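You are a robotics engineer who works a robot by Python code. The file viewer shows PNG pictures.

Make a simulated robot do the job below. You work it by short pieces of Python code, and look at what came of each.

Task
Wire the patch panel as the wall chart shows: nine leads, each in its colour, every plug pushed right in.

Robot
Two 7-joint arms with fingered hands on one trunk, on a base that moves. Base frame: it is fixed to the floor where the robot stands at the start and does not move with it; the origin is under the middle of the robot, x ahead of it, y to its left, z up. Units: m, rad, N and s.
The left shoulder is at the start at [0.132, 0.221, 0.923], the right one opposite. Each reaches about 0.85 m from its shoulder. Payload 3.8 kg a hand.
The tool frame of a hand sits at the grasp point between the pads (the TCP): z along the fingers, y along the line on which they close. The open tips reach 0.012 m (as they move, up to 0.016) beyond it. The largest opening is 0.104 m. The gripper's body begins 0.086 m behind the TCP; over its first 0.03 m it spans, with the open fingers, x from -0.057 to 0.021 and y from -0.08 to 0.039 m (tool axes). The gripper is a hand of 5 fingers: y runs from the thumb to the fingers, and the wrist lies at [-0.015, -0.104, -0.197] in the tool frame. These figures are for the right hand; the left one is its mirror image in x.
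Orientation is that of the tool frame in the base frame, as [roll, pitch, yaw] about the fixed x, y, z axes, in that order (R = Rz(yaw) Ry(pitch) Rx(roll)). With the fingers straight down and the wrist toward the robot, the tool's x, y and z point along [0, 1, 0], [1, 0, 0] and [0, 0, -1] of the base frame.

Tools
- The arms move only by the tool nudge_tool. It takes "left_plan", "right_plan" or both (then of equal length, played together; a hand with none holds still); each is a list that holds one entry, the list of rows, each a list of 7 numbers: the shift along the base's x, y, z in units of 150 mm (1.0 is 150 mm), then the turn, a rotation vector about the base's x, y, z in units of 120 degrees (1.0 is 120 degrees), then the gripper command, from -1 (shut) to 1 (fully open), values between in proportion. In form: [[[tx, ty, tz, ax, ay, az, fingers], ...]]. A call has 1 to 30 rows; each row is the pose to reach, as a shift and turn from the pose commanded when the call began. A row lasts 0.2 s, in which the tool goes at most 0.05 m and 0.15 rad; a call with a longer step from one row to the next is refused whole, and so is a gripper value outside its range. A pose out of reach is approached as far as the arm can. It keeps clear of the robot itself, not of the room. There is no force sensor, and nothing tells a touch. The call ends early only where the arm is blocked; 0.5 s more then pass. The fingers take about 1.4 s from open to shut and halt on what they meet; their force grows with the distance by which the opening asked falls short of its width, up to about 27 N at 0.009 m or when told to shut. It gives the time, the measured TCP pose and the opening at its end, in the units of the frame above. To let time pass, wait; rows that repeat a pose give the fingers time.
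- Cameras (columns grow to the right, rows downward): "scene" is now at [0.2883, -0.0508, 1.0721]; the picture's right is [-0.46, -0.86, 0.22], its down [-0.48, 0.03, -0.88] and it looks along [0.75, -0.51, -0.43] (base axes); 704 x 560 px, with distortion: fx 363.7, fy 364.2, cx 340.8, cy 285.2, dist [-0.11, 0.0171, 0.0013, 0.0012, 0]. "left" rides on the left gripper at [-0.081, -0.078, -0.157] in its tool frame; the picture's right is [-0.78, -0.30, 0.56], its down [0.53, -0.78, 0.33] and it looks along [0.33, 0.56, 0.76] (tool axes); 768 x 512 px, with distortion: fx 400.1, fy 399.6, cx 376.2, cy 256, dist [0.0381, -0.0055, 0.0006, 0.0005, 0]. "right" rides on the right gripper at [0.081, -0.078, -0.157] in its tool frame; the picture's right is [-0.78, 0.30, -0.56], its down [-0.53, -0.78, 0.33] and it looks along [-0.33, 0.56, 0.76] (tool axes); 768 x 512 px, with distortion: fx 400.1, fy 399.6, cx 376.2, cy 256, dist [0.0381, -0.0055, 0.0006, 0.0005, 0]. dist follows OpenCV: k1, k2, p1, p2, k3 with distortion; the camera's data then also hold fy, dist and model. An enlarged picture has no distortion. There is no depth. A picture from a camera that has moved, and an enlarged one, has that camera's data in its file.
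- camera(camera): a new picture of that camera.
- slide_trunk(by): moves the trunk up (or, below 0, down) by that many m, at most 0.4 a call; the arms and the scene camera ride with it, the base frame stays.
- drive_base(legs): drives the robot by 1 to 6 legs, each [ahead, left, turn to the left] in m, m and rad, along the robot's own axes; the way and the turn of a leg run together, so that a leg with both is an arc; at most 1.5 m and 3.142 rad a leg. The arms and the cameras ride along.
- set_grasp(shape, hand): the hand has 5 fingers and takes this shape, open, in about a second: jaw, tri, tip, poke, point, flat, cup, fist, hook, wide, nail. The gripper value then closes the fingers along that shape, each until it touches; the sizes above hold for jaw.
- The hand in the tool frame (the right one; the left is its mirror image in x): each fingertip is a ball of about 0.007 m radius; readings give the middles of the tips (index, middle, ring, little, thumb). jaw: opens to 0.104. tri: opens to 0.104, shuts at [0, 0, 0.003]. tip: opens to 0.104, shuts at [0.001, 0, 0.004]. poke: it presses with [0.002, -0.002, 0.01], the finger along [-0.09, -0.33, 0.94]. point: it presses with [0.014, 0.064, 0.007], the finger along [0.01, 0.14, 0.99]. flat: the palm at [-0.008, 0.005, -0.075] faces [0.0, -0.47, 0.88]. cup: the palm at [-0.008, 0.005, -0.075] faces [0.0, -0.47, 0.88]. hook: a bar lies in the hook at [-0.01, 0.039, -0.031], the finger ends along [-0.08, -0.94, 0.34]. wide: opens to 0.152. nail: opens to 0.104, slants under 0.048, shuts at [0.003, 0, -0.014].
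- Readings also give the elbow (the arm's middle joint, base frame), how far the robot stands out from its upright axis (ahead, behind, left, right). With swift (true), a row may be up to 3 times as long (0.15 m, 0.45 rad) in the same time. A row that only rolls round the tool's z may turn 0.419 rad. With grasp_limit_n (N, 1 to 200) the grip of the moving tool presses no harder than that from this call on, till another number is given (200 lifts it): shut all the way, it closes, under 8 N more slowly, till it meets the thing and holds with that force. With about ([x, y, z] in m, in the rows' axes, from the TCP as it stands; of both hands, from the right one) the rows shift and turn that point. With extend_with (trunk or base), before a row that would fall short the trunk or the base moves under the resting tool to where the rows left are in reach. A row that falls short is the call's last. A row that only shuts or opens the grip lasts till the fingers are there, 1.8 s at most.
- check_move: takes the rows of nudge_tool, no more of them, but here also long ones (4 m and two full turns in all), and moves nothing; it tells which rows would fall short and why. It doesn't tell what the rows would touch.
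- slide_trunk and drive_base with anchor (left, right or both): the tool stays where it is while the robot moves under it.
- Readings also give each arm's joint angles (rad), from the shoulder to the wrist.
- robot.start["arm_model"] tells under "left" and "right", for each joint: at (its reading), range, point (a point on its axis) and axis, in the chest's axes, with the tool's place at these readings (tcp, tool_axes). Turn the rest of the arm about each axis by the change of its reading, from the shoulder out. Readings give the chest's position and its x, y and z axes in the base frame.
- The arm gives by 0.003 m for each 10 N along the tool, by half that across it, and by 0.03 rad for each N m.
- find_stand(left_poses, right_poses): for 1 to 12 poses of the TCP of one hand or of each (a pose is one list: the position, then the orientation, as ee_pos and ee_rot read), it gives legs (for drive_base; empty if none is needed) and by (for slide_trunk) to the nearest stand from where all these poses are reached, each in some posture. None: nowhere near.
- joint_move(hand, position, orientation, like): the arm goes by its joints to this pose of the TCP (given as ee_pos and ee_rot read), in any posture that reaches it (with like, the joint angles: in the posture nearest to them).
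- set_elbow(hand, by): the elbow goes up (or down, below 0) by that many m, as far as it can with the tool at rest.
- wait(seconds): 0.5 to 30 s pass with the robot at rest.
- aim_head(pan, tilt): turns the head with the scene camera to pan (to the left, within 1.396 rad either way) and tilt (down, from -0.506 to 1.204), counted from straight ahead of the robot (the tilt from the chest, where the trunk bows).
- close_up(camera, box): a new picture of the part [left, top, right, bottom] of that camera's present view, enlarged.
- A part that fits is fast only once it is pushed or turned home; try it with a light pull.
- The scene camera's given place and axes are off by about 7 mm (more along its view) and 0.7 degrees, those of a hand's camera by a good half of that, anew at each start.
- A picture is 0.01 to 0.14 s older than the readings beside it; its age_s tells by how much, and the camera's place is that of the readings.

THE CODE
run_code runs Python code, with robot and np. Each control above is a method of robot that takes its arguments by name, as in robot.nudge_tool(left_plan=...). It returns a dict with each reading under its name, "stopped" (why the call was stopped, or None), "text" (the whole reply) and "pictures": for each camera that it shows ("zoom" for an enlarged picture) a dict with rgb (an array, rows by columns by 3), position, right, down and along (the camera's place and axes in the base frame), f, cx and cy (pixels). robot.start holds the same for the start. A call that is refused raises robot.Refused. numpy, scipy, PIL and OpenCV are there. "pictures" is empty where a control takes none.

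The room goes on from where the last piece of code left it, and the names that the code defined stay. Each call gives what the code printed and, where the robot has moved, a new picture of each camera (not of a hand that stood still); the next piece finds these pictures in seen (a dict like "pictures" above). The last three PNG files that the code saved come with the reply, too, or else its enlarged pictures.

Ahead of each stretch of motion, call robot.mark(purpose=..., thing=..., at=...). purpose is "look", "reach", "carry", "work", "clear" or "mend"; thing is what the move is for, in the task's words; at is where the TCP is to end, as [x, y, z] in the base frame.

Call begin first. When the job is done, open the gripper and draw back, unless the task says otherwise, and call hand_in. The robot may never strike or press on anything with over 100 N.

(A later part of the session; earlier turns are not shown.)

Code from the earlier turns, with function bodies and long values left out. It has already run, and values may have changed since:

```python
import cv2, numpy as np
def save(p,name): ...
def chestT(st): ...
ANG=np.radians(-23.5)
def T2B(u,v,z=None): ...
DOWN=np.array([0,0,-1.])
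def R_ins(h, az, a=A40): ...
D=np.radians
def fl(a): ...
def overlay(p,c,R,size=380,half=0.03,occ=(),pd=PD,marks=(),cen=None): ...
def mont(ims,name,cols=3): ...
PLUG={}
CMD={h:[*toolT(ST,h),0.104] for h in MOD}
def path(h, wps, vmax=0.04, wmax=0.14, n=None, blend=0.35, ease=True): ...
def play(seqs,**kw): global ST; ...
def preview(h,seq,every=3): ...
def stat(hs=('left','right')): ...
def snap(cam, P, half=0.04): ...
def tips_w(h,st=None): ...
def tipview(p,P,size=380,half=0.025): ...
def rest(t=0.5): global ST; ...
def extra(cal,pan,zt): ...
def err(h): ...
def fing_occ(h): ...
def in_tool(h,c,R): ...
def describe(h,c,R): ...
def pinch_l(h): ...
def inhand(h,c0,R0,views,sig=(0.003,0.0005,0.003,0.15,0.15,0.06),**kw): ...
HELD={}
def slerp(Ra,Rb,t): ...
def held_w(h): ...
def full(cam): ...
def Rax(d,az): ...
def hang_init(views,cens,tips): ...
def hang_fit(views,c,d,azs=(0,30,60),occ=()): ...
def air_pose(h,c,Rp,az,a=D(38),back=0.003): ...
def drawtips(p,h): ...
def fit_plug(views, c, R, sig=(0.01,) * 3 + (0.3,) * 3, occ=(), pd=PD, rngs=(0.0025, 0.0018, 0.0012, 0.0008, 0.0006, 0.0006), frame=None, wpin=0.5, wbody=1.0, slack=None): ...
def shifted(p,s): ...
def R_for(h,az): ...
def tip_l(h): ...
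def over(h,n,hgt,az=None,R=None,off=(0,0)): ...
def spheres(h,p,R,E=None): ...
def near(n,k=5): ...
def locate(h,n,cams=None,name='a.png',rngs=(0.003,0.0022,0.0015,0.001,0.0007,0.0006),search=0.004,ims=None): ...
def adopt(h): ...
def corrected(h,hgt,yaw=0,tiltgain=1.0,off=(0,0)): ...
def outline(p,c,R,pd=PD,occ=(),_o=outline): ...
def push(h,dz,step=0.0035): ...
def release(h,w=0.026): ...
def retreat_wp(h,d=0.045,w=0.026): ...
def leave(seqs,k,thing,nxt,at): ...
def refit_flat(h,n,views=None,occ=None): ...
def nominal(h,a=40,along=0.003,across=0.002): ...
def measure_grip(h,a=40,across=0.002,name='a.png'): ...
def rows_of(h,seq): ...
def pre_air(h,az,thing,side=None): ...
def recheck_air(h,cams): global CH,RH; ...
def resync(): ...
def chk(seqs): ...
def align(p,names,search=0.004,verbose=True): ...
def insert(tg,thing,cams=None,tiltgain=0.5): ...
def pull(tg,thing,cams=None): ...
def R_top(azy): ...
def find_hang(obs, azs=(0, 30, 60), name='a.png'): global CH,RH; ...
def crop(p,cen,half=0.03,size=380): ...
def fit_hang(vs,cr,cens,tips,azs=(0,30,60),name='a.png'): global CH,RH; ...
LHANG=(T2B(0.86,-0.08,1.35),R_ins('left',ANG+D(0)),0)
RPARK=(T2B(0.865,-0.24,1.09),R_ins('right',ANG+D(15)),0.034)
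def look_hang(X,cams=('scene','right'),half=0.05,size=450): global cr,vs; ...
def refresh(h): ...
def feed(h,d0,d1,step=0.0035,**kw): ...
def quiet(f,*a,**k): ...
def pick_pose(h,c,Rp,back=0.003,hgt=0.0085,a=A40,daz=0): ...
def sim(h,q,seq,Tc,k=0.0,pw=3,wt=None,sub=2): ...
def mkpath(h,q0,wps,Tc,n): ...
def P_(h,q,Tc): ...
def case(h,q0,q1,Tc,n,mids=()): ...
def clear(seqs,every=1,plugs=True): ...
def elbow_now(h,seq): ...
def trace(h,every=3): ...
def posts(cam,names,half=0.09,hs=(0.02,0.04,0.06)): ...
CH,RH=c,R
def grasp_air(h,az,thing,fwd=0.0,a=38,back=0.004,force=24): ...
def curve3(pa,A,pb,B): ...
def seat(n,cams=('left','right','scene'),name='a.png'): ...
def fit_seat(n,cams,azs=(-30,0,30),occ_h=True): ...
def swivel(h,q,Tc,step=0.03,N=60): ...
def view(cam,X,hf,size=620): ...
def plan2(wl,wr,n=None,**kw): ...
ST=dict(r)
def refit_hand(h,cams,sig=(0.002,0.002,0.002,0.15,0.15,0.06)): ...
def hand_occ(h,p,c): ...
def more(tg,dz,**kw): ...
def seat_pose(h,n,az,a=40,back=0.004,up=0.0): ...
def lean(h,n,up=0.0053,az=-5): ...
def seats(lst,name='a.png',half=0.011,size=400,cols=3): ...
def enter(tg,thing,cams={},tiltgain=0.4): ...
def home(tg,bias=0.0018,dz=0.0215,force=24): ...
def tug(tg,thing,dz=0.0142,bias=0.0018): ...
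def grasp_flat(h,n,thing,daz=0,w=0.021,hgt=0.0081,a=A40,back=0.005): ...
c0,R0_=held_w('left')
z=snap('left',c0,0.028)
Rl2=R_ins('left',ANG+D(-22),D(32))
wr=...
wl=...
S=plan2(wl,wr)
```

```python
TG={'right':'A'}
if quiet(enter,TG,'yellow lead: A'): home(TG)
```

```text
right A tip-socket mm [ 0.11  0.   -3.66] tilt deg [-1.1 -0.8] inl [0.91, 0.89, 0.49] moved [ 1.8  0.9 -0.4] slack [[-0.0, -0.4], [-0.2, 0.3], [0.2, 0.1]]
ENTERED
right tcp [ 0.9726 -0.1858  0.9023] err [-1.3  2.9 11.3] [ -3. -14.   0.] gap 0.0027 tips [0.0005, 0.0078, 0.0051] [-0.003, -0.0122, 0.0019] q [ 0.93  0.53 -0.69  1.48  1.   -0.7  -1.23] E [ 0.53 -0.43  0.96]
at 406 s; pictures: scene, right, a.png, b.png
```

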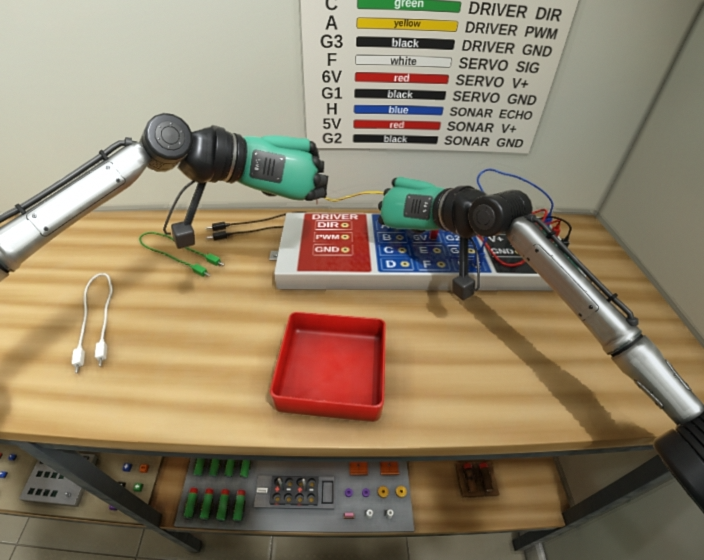

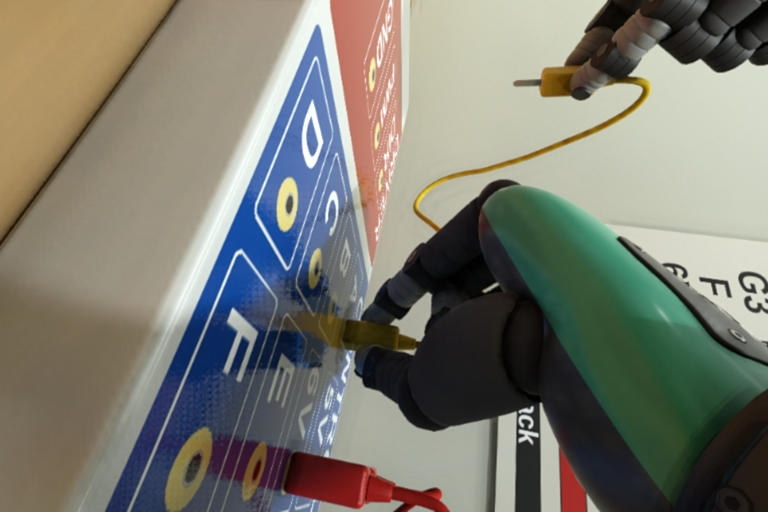

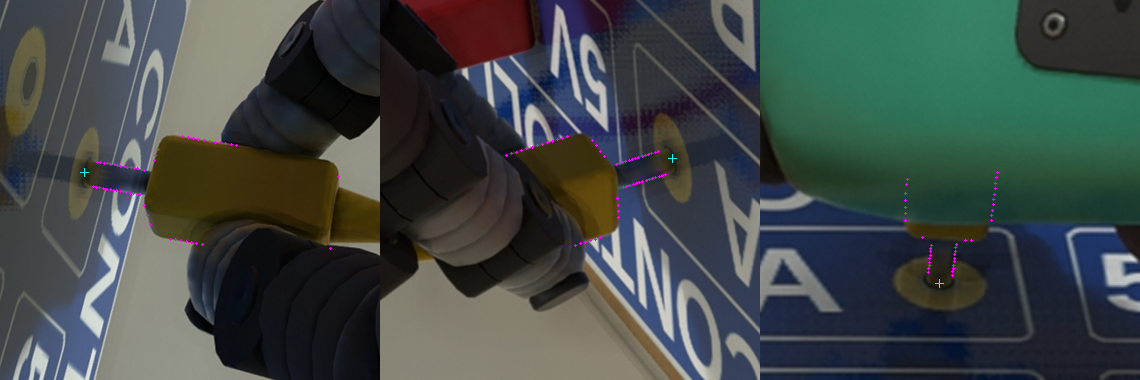

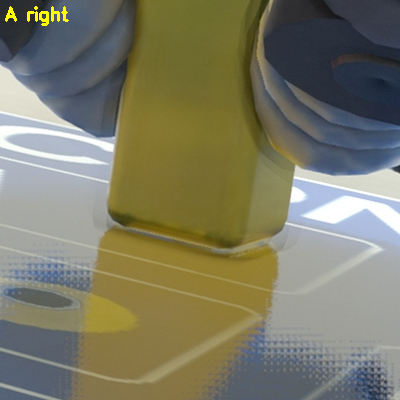

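```python
tug(TG,'yellow lead: light pull at A')
X=held_w('left')[0];vs=[snap(c,X,0.035) for c in ('left','right')];cr=[crop(v,X,0.033,500) for v in vs];save(np.hstack([c['rgb'] for c in cr]),'b.png')
```

```text
right tcp [ 0.9734 -0.185   0.9046] err [-0.9  2.3 -0.6] [-2.  5. -1.] gap 0.0024 tips [0.0005, 0.0078, 0.0051] [-0.0001, -0.0141, 0.0027] q [ 0.94  0.52 -0.7   1.48  0.99 -0.73 -1.21] E [ 0.528 -0.432  0.962]
at 408 s; pictures: scene, a.png, b.png
```

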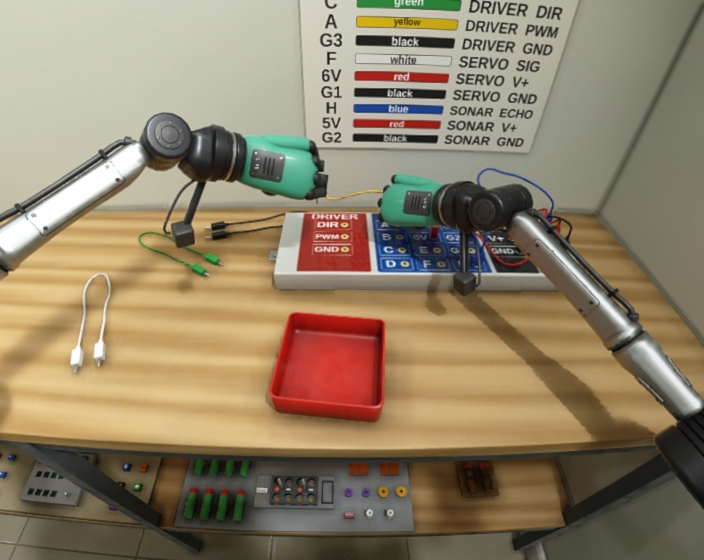

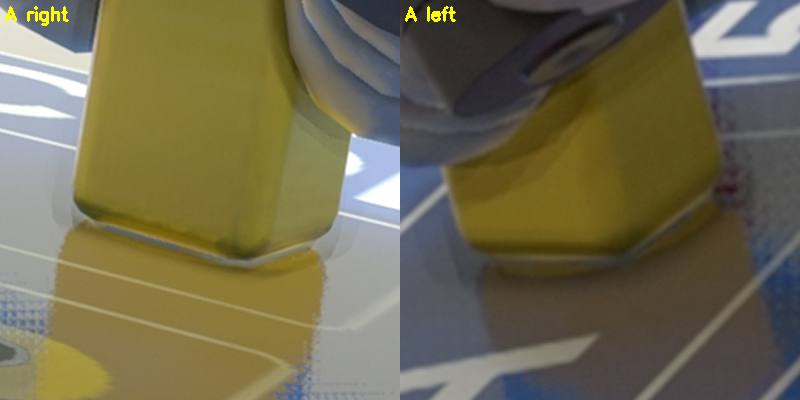

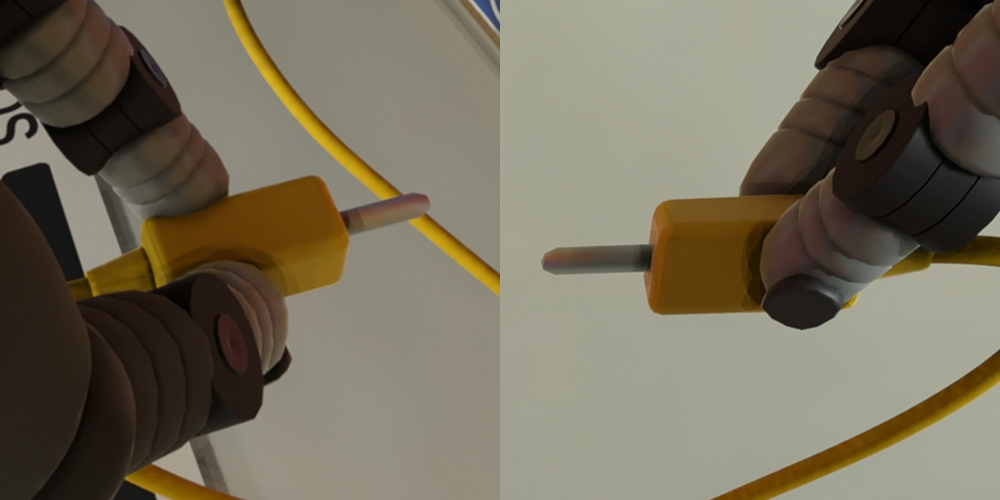

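```python
for v in vs: v['occ']=hand_occ('left',v,X)
fit_hang(vs,cr,[(247,250),(255,255)],[(430,203),(42,262)],azs=(-40,-20,0),name='b.png')
describe('left',CH,RH);HELD['left']=in_tool('left',CH,RH)
p,R,g=CMD['right'];R2=R_ins('right',ANG+D(15),D(40))
wr=[retreat_wp('right',0.04),(T2B(0.885,-0.235,1.01),R2,0.03,0.025)]
wl=[(CMD['left'][0]+T2B(0,-0.005,-0.01),slerp(CMD['left'][1],R_for('left',-15),0.4),0.0,0.004),over('left','PWM',0.006,-15)+(0.015,)]
S=plan2(wl,wr);trace('left');trace('right')
```

```text
tri [ 0.941  -0.0471  0.9765] [0.2 0.2 0.1 0.1]
hang [ 0.9411 -0.0472  0.9768] axis [ 0.0927 -0.0442 -0.9947] face az [(32, 1.63), (-19, 1.9), (-19, 1.9)] [0.96, 0.94]
in tool c [-3.5 -0.5  9.9] a 37.8 side 0.3 roll -3.1 tip [-24.8  -0.4  26.4]
clear: [('r:panel', 0.025, 0, 'th1'), ('r:p:5V', 0.021, 0, 'th1'), ('r:p:6V', 0.014, 0, 'th1'), ('r:p:A', 0.015, 0, 'idx1')]
rows 9 span [0.16, 0.14, 0.14, 0.15, 0.17] ok True
left [(70, [0.56, 0.3, 1.05]), (71, [0.57, 0.28, 1.05]), (71, [0.58, 0.27, 1.04])] [ 1.35  0.53 -1.23  1.42  1.53 -0.63 -1.49]
right [(49, [0.52, -0.45, 0.97]), (52, [0.51, -0.48, 0.99]), (52, [0.51, -0.5, 1.01])] [ 1.01  0.8  -0.54  1.7   1.58 -1.13 -1.6 ]
at 408 s; pictures: scene, b.png
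```

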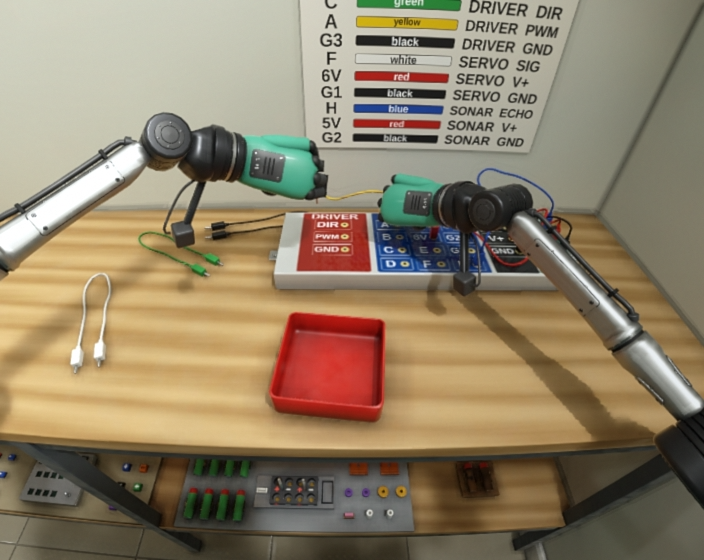

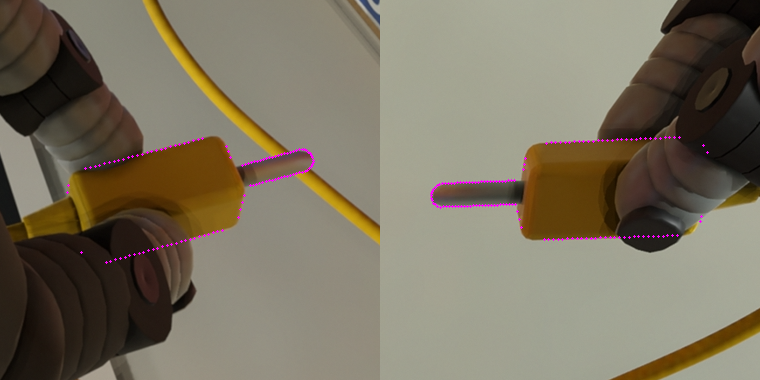

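```python
wr=[retreat_wp('right',0.04),(T2B(0.88,-0.225,1.03),R2,0.03,0.025)]
S=plan2(wl,wr)
if plan2.ok:
    robot.mark(purpose='clear',thing='yellow lead at A',at=fl(wr[-1][0]));play({'right':release('right')})
    robot.mark(purpose='carry',thing='yellow lead: DRIVER PWM',at=fl(wl[-1][0]));play(S);rest();stat()
    quiet(locate,'left','PWM')
```

```text
clear: [('r:p:5V', 0.021, 0, 'th1'), ('r:p:6V', 0.014, 0, 'th1'), ('r:p:A', 0.015, 0, 'idx1')]
rows 9 span [0.16, 0.14, 0.14, 0.15, 0.18] ok True
left tcp [ 0.936  -0.0917  0.9267] err [0.1 0.3 0. ] [3. 6. 2.] gap 0.0071 tips [-0.0013, 0.01, 0.0045] [0.0, -0.0121, 0.004] q [ 1.38  0.55 -1.27  1.43  1.56 -0.61 -1.48] E [0.576 0.269 1.048]
right tcp [ 0.8797 -0.2237  1.0298] err [ 0.3  1.3 -0.2] [4. 1. 1.] gap 0.0298 tips [-0.0005, 0.0221, 0.0047] [-0.0005, -0.0227, 0.0025] q [ 1.04  0.78 -0.53  1.73  1.56 -1.16 -1.54] E [ 0.51  -0.495  1.012]
left PWM tip-socket mm [-0.24  1.11  4.83] tilt deg [-0.4  0.3] inl [0.87, 0.79, 0.54] moved [ 0.   0.6 -1.2] slack [[-0.1, -0.3], [-0.3, -0.3], [-0.2, -0.3]]
at 413 s; pictures: scene, right, left, a.png
```

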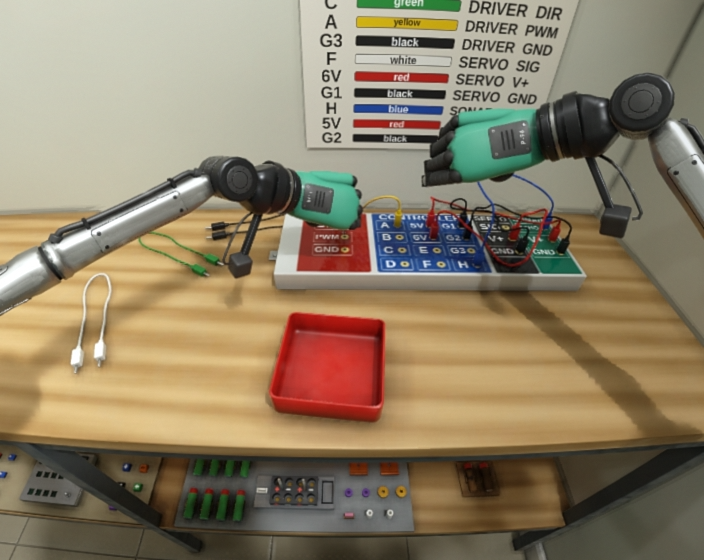

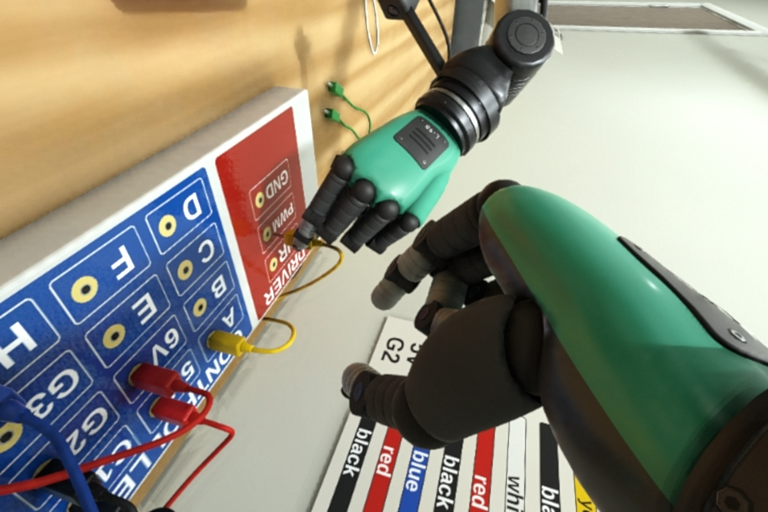

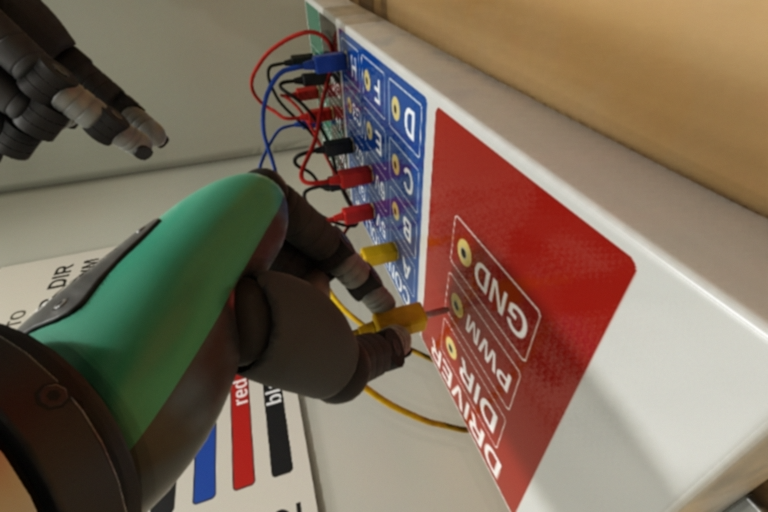

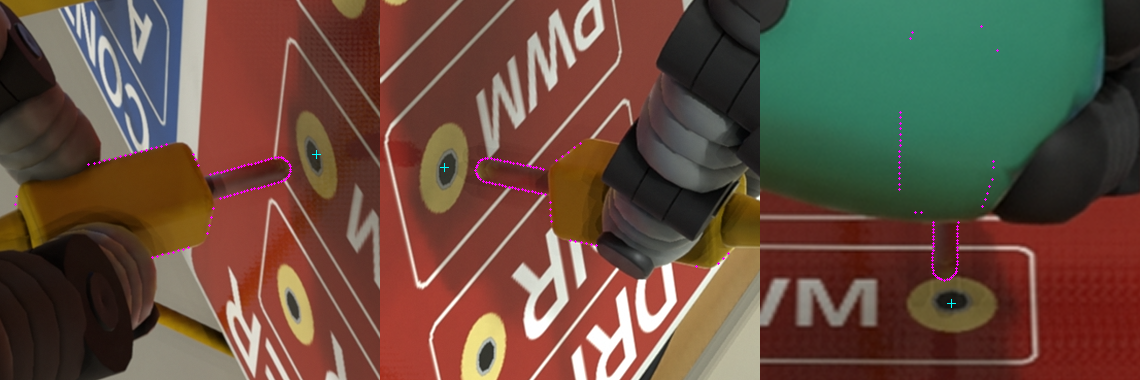

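```python
TG={'left':'PWM'}
if quiet(enter,TG,'yellow lead: DRIVER PWM'): home(TG)
```

```text
left PWM tip-socket mm [ 0.1  -0.34 -3.79] tilt deg [0.2 0.8] inl [0.91, 0.94, 0.43] moved [0.1 0.3 0.9] slack [[0.6, 1.4], [0.3, -1.0], [0.9, -0.1]]
ENTERED
left tcp [ 0.9362 -0.0928  0.9066] err [-1.2 -1.5 11.8] [-11.  -1.  -0.] gap 0.0058 tips [-0.0013, 0.01, 0.0045] [0.0, -0.0093, 0.0024] q [ 1.33  0.54 -1.26  1.4   1.57 -0.56 -1.54] E [0.575 0.265 1.037]
at 416 s; pictures: scene, left, a.png, b.png
```

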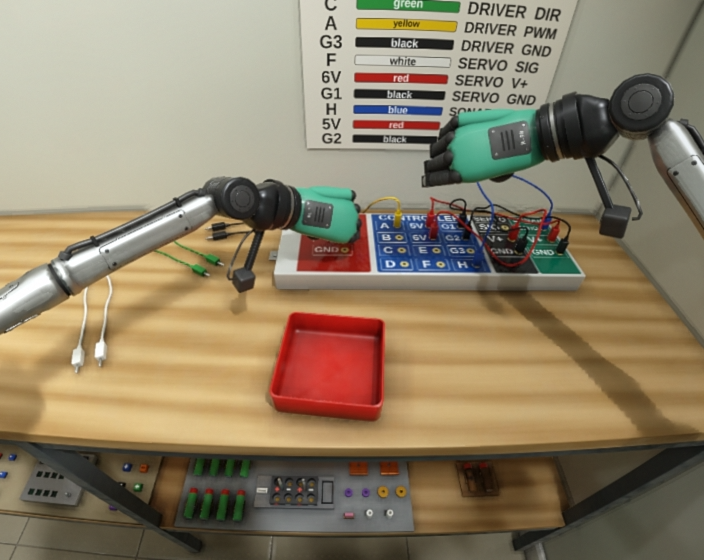

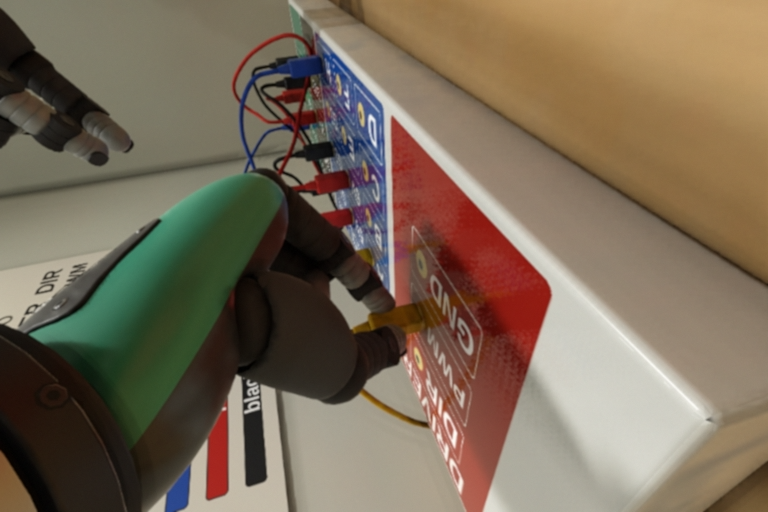

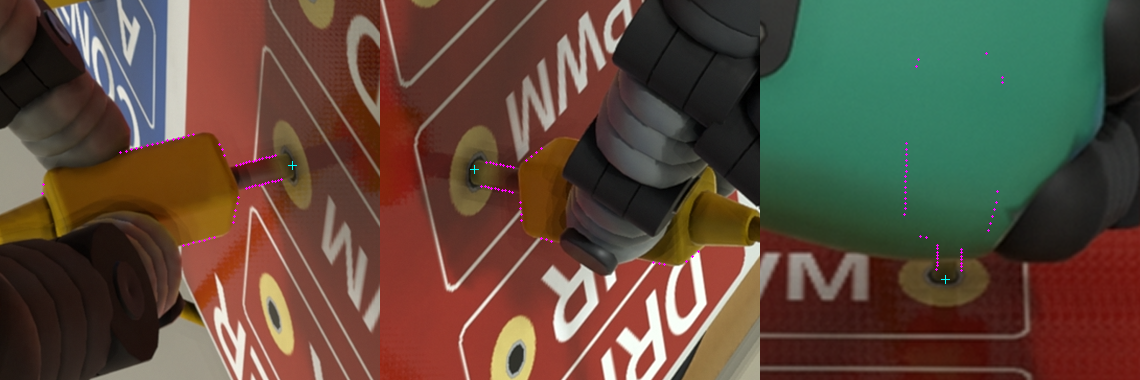

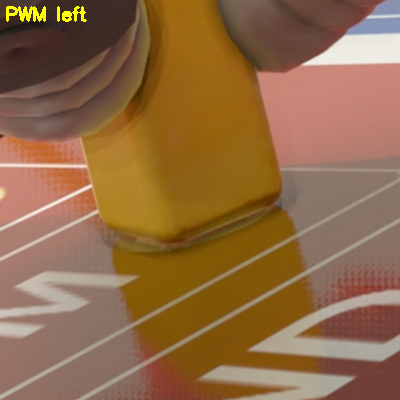

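```python
tug(TG,'yellow lead: light pull at DRIVER PWM')
Pg,Rg=pick_pose('left',*PLUG['ga']);pl_,Rl_,_=CMD['left'];w0=retreat_wp('left',0.045)
wl=[w0,(T2B(0.885,0.06,0.985),slerp(Rl_,Rg,0.5),0.026),(Pg-0.04*Rg[:,2],Rg,0.026)]
s=path('left',wl);s2=s+[(Pg,Rg,0.021)];print(len(s),clear({'left':s2}),chk({'left':s2}));trace('left')
```

```text
left tcp [ 0.9359 -0.0929  0.9104] err [-0.7 -0.5  1.4] [0. 6. 1.] gap 0.0059 tips [-0.0042, 0.01, 0.0062] [-0.0027, -0.0115, 0.0029] q [ 1.34  0.53 -1.27  1.41  1.56 -0.59 -1.51] E [0.576 0.267 1.039]
clear: [('l:reach', 0.011, 17, ''), ('l:table', 0.009, 18, 'little'), ('l:p:PWM', 0.02, 0, 'th1')]
18 True True
left [(73, [0.57, 0.27, 1.04]), (74, [0.56, 0.3, 1.06]), (74, [0.55, 0.33, 1.07]), (73, [0.53, 0.34, 1.08]), (72, [0.53, 0.34, 1.07]), (71, [0.55, 0.32, 1.06]), (72, [0.55, 0.31, 1.04])] [ 1.29  0.7  -1.07  0.8   2.1  -1.25 -0.49]
at 418 s; pictures: scene, left, a.png
```

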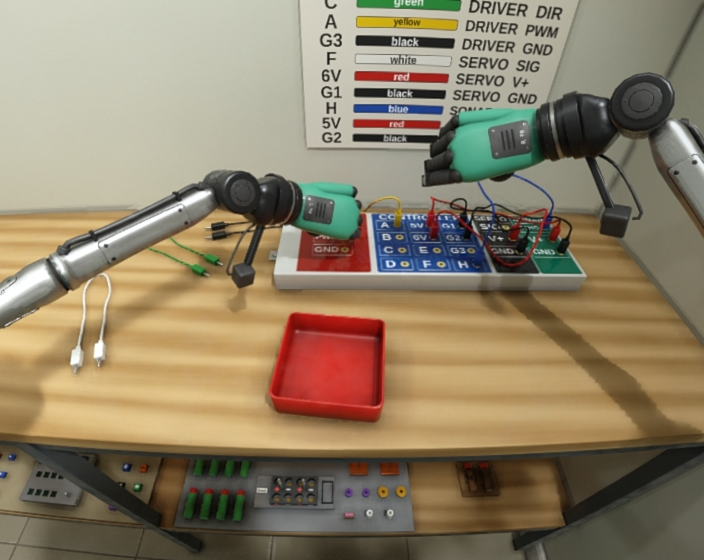

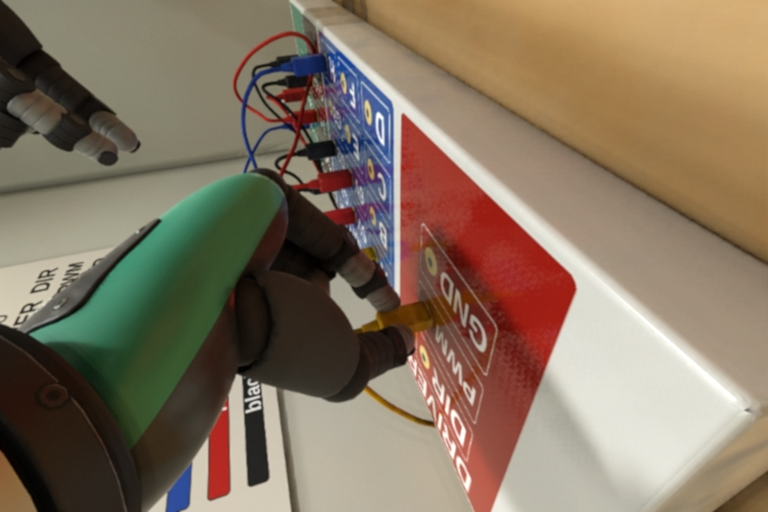

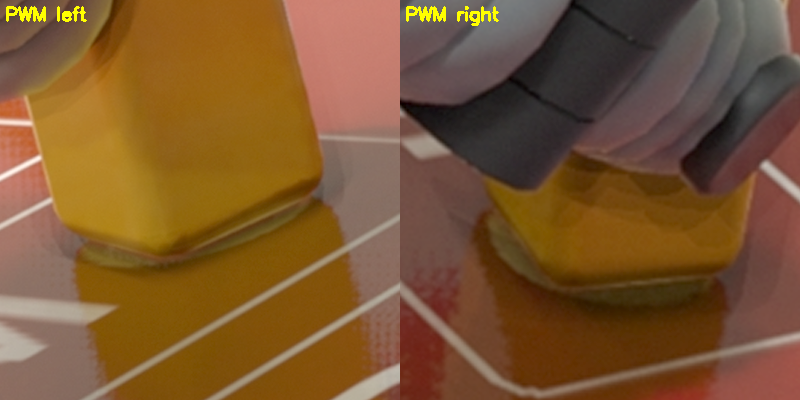

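```python
robot.mark(purpose='clear',thing='yellow lead at DRIVER PWM',at=fl(w0[0]))
play({'left':release('left')});s=path('left',wl);k=4
play({'left':s[:k]})
robot.mark(purpose='reach',thing='green lead',at=fl(Pg));play({'left':s[k:]});rest();stat()
mont(refit_flat('left','ga'),'a.png');seats([('right','A'),('right','PWM'),('scene','PWM')],'b.png')
```

```text
left tcp [0.9037 0.1811 0.8896] err [-1.7  1.3 -0.3] [ 2.  2. -1.] gap 0.0266 tips [0.001, 0.0199, 0.0039] [0.0002, -0.0205, 0.0025] q [ 1.42  0.66 -1.16  0.62  2.17 -1.34 -0.54] E [0.563 0.301 1.064]
right tcp [ 0.8784 -0.2237  1.0303] err [-0.9  1.8  0.3] [3. 2. 1.] gap 0.0298 tips [-0.0005, 0.0221, 0.0047] [-0.0005, -0.0227, 0.0025] q [ 1.04  0.78 -0.53  1.73  1.56 -1.16 -1.54] E [ 0.512 -0.498  1.011]
ga [0.8878 0.1519 0.8551] moved [-0.9 -1.2  0. ] az -121.6 [0.87]
at 425 s; pictures: scene, left, a.png, b.png
```

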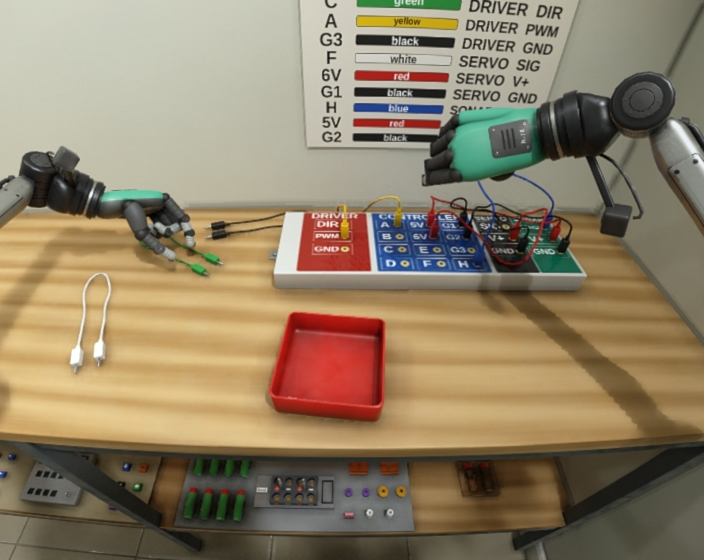

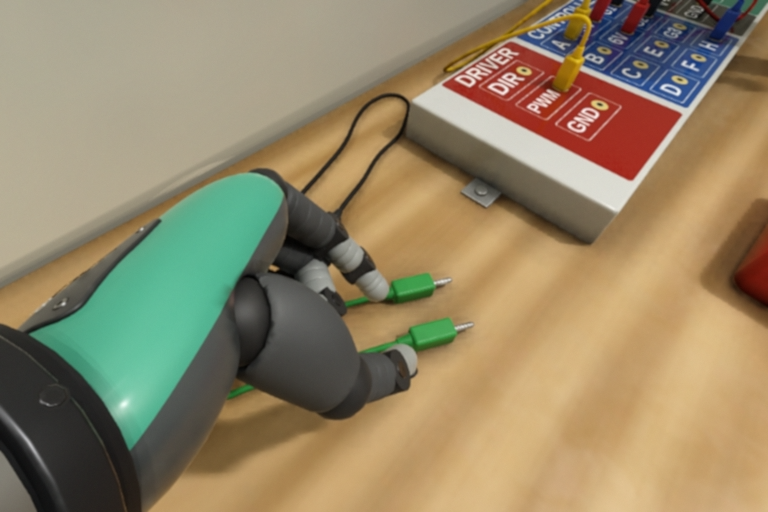

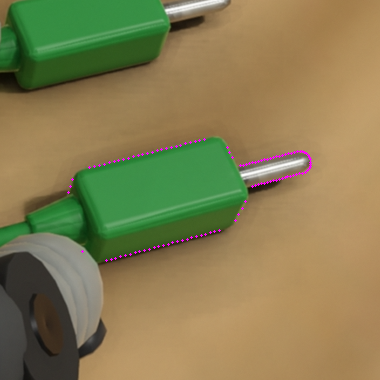

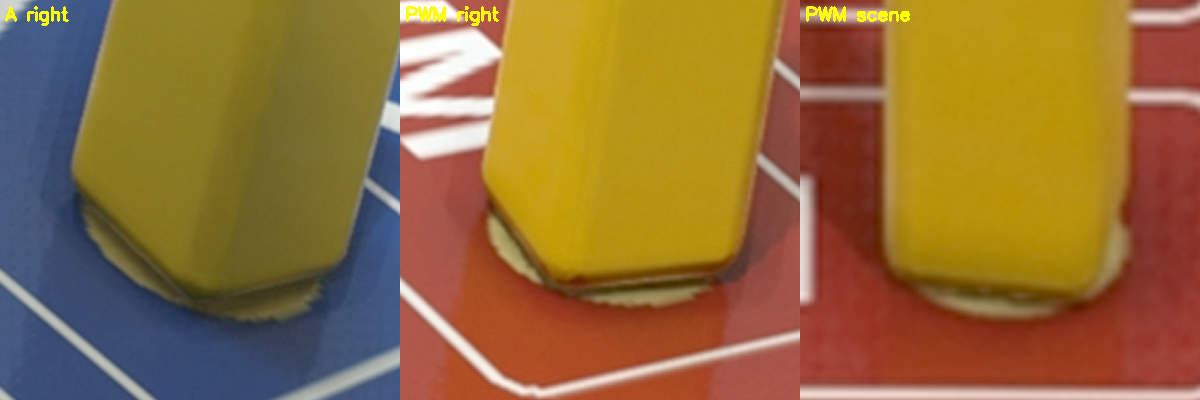

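```python
grasp_flat('left','ga','green lead',back=0.004)
pl_,Rl_,_=CMD['left'];Rh=LHANG[1];LH=T2B(0.85,-0.05,1.35)
wl1=[(pl_+T2B(0.0,-0.003,0.045),slerp(Rl_,Rh,0.05),0.0,0.02),(T2B(0.895,0.135,1.05),slerp(Rl_,Rh,0.5),0.0),(T2B(0.885,0.11,1.22),slerp(Rl_,Rh,0.9),0.0,0.035),(T2B(0.865,0.02,1.32),Rh,0.0,0.028),(LH,Rh,0.0,0.018)]
sl=path('left',wl1);n=len(sl)
sr=path('right',[(T2B(0.865,-0.22,1.09),RPARK[1],0.034,0.02)],n=6)
S={'left':sl,'right':[tuple(CMD['right'])]*(n-6)+sr}
print(n,clear(S),chk(S));trace('left')
```

```text
clear: [('l:reach', 0.014, 0, ''), ('l:table', 0.009, 3, 'little')]
left tcp [0.8927 0.1586 0.8599] err [-0.5  1.   0.9] [1. 1. 2.] gap 0.0194 tips [-0.0014, 0.0111, 0.0011] [-0.0008, -0.0117, 0.0005] q [ 1.32  0.71 -1.15  0.79  2.16 -1.23 -0.5 ] E [0.552 0.314 1.048]
in tool c [-3.6  0.3  5.2] a 41.8 side -0.6 roll -0.6 tip [-23.7  -0.   23.2]
 inl [0.86] pinch [-1.1 -0.3  0.8] along 4.8 across 1.7
clear: [('l:table', 0.02, 0, 'little')]
24 True True
left [(74, [0.54, 0.33, 1.07]), (72, [0.53, 0.35, 1.09]), (69, [0.53, 0.36, 1.12]), (66, [0.53, 0.35, 1.14]), (63, [0.54, 0.34, 1.17]), (64, [0.56, 0.3, 1.21]), (67, [0.57, 0.27, 1.24]), (69, [0.57, 0.24, 1.25])] [ 2.13  0.44 -1.01  1.3   1.56 -1.34 -0.89]
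at 427 s; pictures: scene, left, a.png
```

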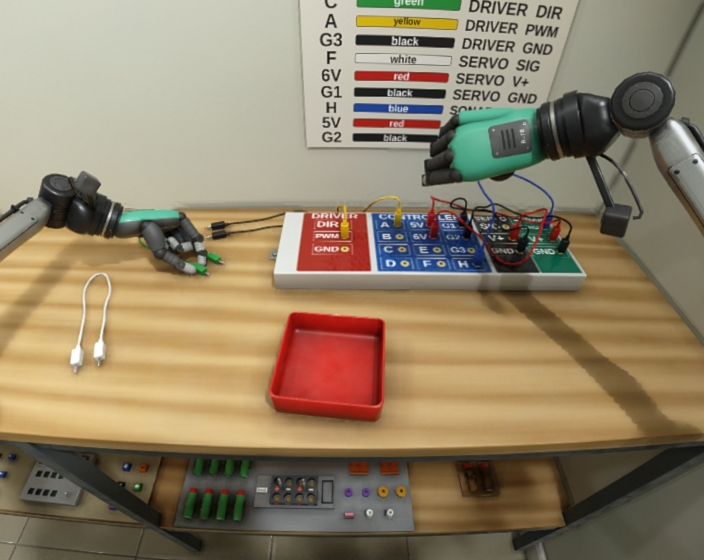

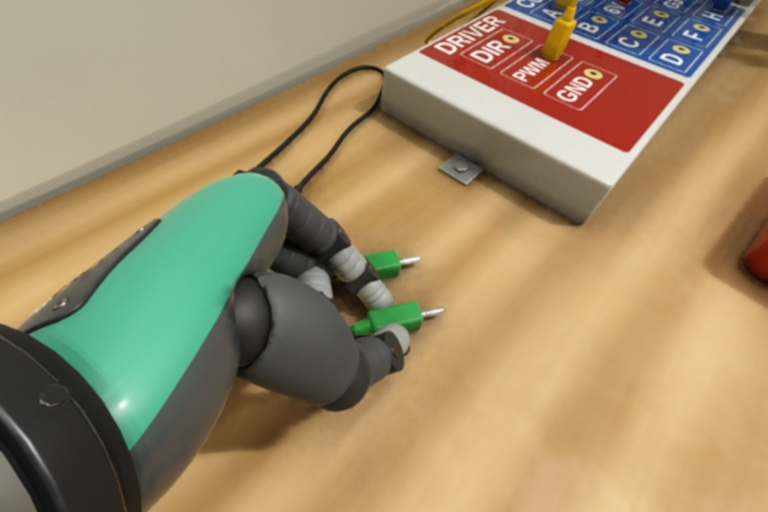

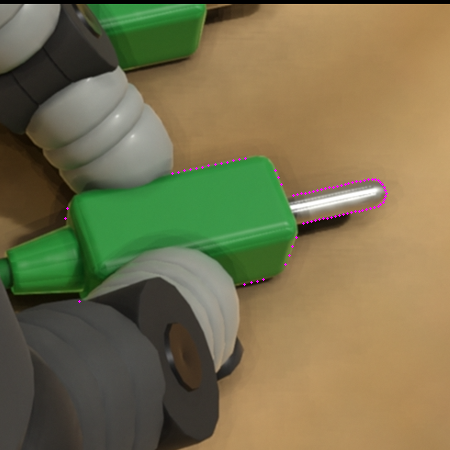

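```python
rest();stat(['left']);print(ST['left_fingertips']);measure_grip('left');save(snap('scene',held_w('left')[0],0.04),'b.png')
```

```text
left tcp [0.8924 0.1586 0.8599] err [-0.8  1.1  0.9] [1. 1. 2.] gap 0.0179 tips [-0.0014, 0.0111, 0.0011] [-0.0006, -0.0102, 0.0006] q [ 1.32  0.71 -1.15  0.79  2.16 -1.23 -0.5 ] E [0.552 0.314 1.048]
[[-0.0014, 0.0111, 0.0011], [0.0082, -0.0026, -0.0588], [0.0248, -0.0053, -0.0654], [0.0365, -0.0059, -0.0707], [-0.0006, -0.0102, 0.0006]]
in tool c [-3.2  0.7  6. ] a 41.4 side -1.3 roll -1.1 tip [-23.5   0.1  23.8]
 inl [0.86] pinch [-1.   0.4  0.8] along 5.0 across 2.4
at 427 s; pictures: scene, a.png, b.png
```

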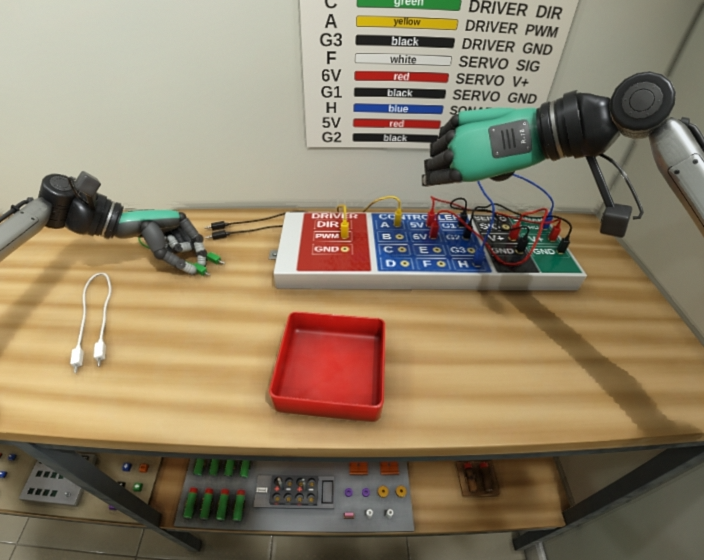

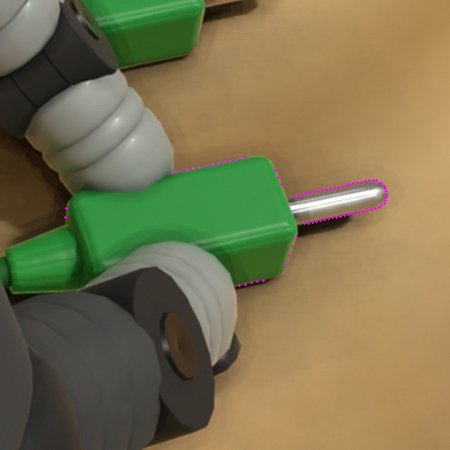

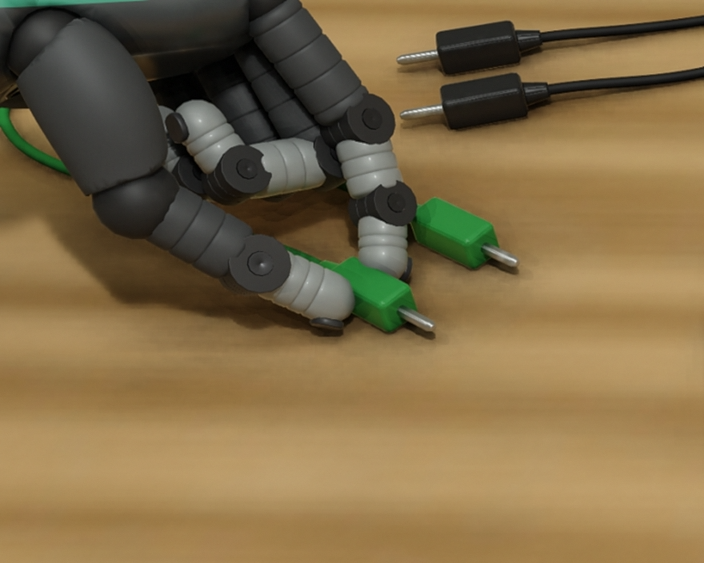

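```python
robot.mark(purpose='carry',thing='green lead',at=fl(LH))
play({h:s[:4] for h,s in S.items() if h=='left'});stat(['left'])
c0,R0_=held_w('left');z=snap('left',c0,0.028);c,R,inl=fit_plug([z],c0,R0_,(0.002,0.002,0.002,0.1,0.1,0.05),occ=hand_occ('left',z,c0));print(inl,np.round((c-c0)*1000,1));describe('left',c,R)
mont([overlay(z,c,R,450,0.027)],'a.png')
if inl[0]>0.7 and np.linalg.norm(c-c0)<0.004:
    play({h:s[4:] for h,s in S.items()});rest(4.5);stat()
```

```text
left tcp [0.8939 0.1514 0.9342] err [0.2 0.4 1.1] [-6.  4. -4.] gap 0.0138 tips [-0.0008, 0.0121, 0.0032] [-0.0042, -0.0102, 0.0023] q [ 1.43  0.83 -1.16  1.04  2.09 -1.2  -0.5 ] E [0.537 0.339 1.077]
[0.76] [-2.4  0.6 -1. ]
in tool c [-4.5 -1.   7.6] a 38.9 side 8.5 roll -3.4 tip [-25.2   3.   24.4]
left tcp [ 0.8497 -0.0485  1.3511] err [0.3 1.5 1.1] [-6.  4.  2.] gap 0.0117 tips [-0.0011, 0.0109, 0.0032] [-0.0006, -0.0109, 0.0024] q [ 2.19  0.47 -1.11  1.3   1.64 -1.29 -0.88] E [0.564 0.25  1.261]
right tcp [ 0.8639 -0.2185  1.0887] err [-0.4  1.8 -1.3] [3. 2. 1.] gap 0.0337 tips [0.0006, 0.0246, 0.004] [-0.0012, -0.025, 0.0021] q [ 1.17  0.78 -0.53  1.76  1.58 -1.24 -1.43] E [ 0.528 -0.497  1.039]
at 438 s; pictures: scene, right, left, a.png
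```

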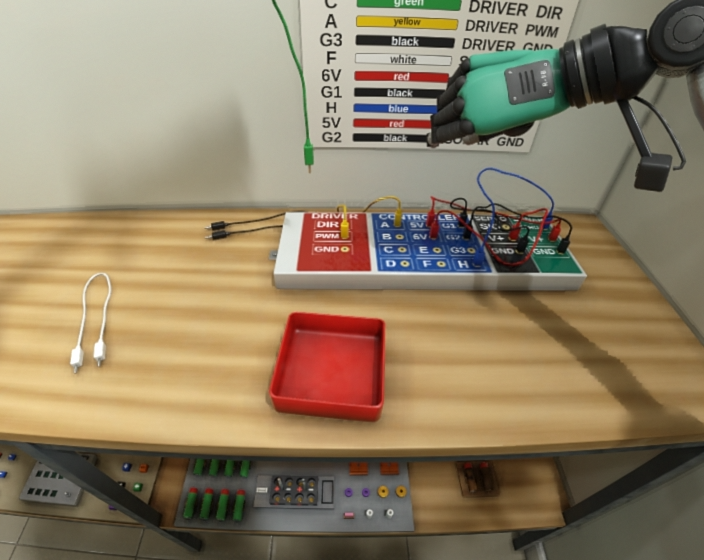

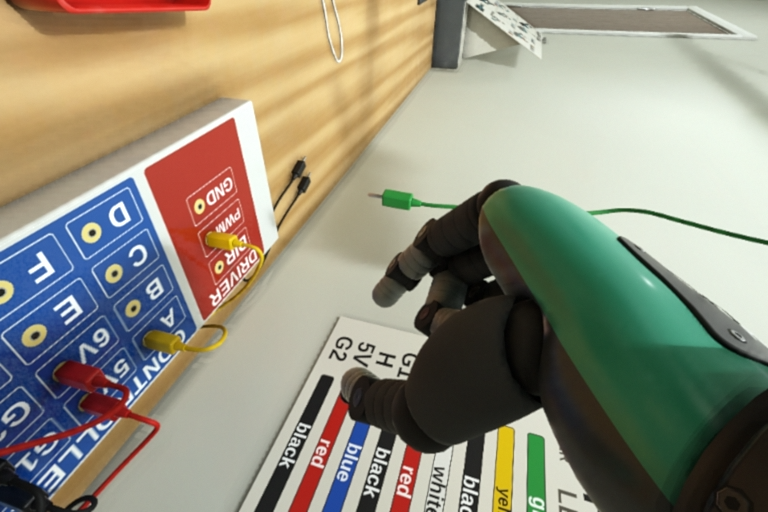

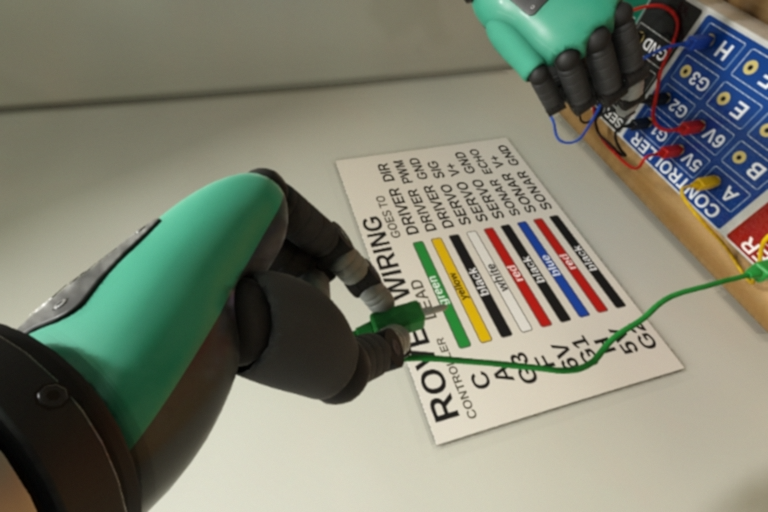

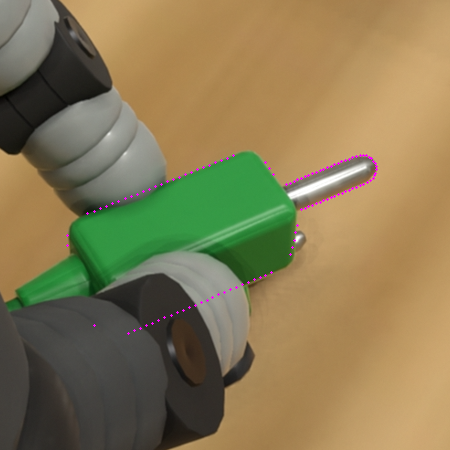

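```python
find_hang({'scene':((309,155),(310,172)),'right':((397,199),(369,195))},name='b.png')
```

```text
tri [ 0.8977 -0.0436  1.0516] [0.5 0.5 0.1 0.1]
hang [ 0.8991 -0.0427  1.0517] axis [-0.0259 -0.0098 -0.9996] face az [(5, 1.92), (5, 1.92), (5, 1.92)] [0.96, 0.96]
at 438 s; pictures: b.png
```

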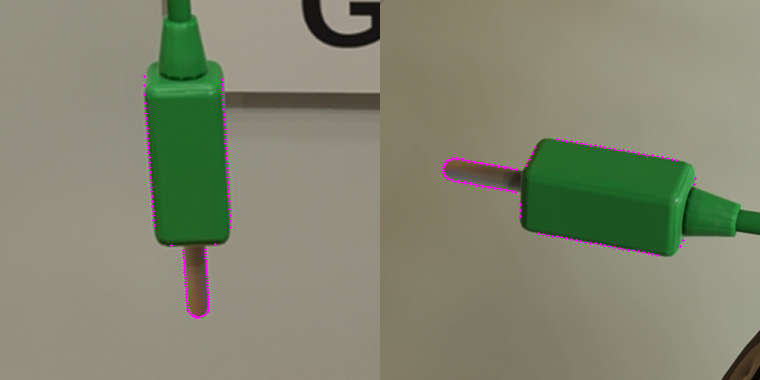

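```python
c_old=CH.copy();pre_air('right',5,'green lead',side=-0.04);recheck_air('right',['right'])
if np.linalg.norm(CH-c_old)<0.006: grasp_air('right',5,None,force=20,back=0.0045)
```

```text
clear: []
right tcp [ 0.8623 -0.0448  1.0569] err [ 0.1  0.4 -1.1] [-4.  4.  1.] gap 0.0333 tips [-0.0008, 0.0225, 0.0042] [0.0005, -0.025, 0.0036] q [ 1.27  0.43 -0.84  1.81  0.97 -1.14 -0.86] E [ 0.583 -0.4    1.028]
moved [-0.  -0.7 -0. ] axis [-0.0312 -0.0193 -0.9993] face 3 [0.9]
right tcp [ 0.8966 -0.0433  1.0605] err [-0.8  0.4  1. ] [-1.  0.  2.] gap 0.0057 tips [0.0013, 0.0089, 0.0043] [-0.0035, -0.0111, 0.0025] q [ 1.32  0.37 -0.85  1.66  0.98 -1.12 -0.93] E [ 0.593 -0.383  1.04 ]
in tool c [ 4.8 -1.   9.3] a 37.4 side -3.4 roll -0.3 tip [26.2 -2.6 25.7]
 inl [0.49] pinch [-1.1 -1.1  3.4] along 8.2 across 1.1
at 444 s; pictures: scene, right, a.png
```

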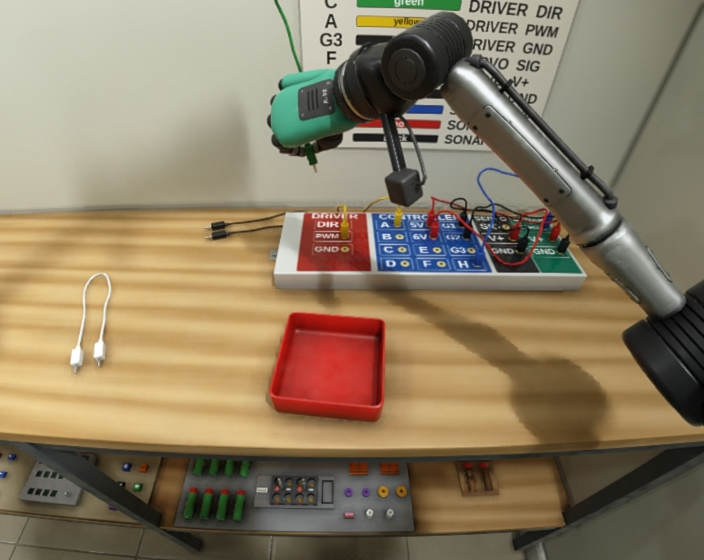

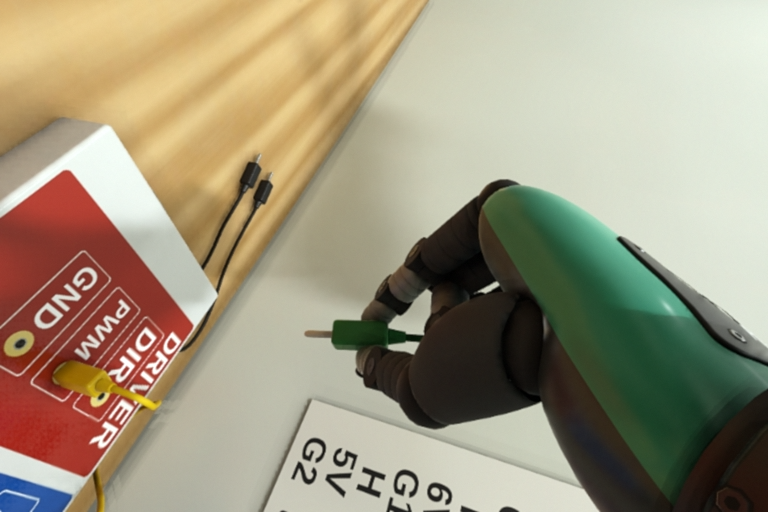

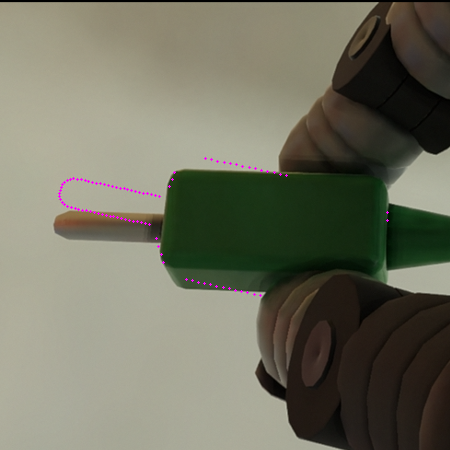

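```python
p,R,g=CMD['right'];p2=p+T2B(0,-0.0012,-0.0042)
robot.mark(purpose='mend',thing='green lead: take the plug by its middle',at=fl(p2))
play({'right':[(p,R,0.018),(p2,R,0.018),(p2,R,0.018)]});rest(0.7)
play({'right':[(p2,R,0.0)]},grasp_limit_n=19);rest();stat(['right'])
c0,R0_=nominal('right',38,along=0.004,across=0.0);z=snap('right',c0,0.028)
c,R,occ=inhand('right',c0,R0_,[z],sig=(0.003,0.0005,0.003,0.12,0.08,0.05),rngs=(0.004,0.003,0.002,0.0012,0.0008,0.0006));mont([overlay(z,c,R,450,0.027,occ=occ)],'a.png')
```

```text
right tcp [ 0.8976 -0.0437  1.0541] err [ 0.3  0.7 -1.2] [-1.  0.  2.] gap 0.0042 tips [0.0011, 0.008, 0.0043] [-0.0016, -0.0111, 0.0028] q [ 1.31  0.37 -0.85  1.66  0.98 -1.12 -0.93] E [ 0.592 -0.385  1.033]
in tool c [ 3.  -1.2  3.5] a 38.1 side -4.8 roll 0.6 tip [24.1 -3.4 20.1]
 inl [0.99] pinch [-0.2 -1.6  3.6] along 2.4 across -2.0
at 448 s; pictures: scene, right, a.png
```

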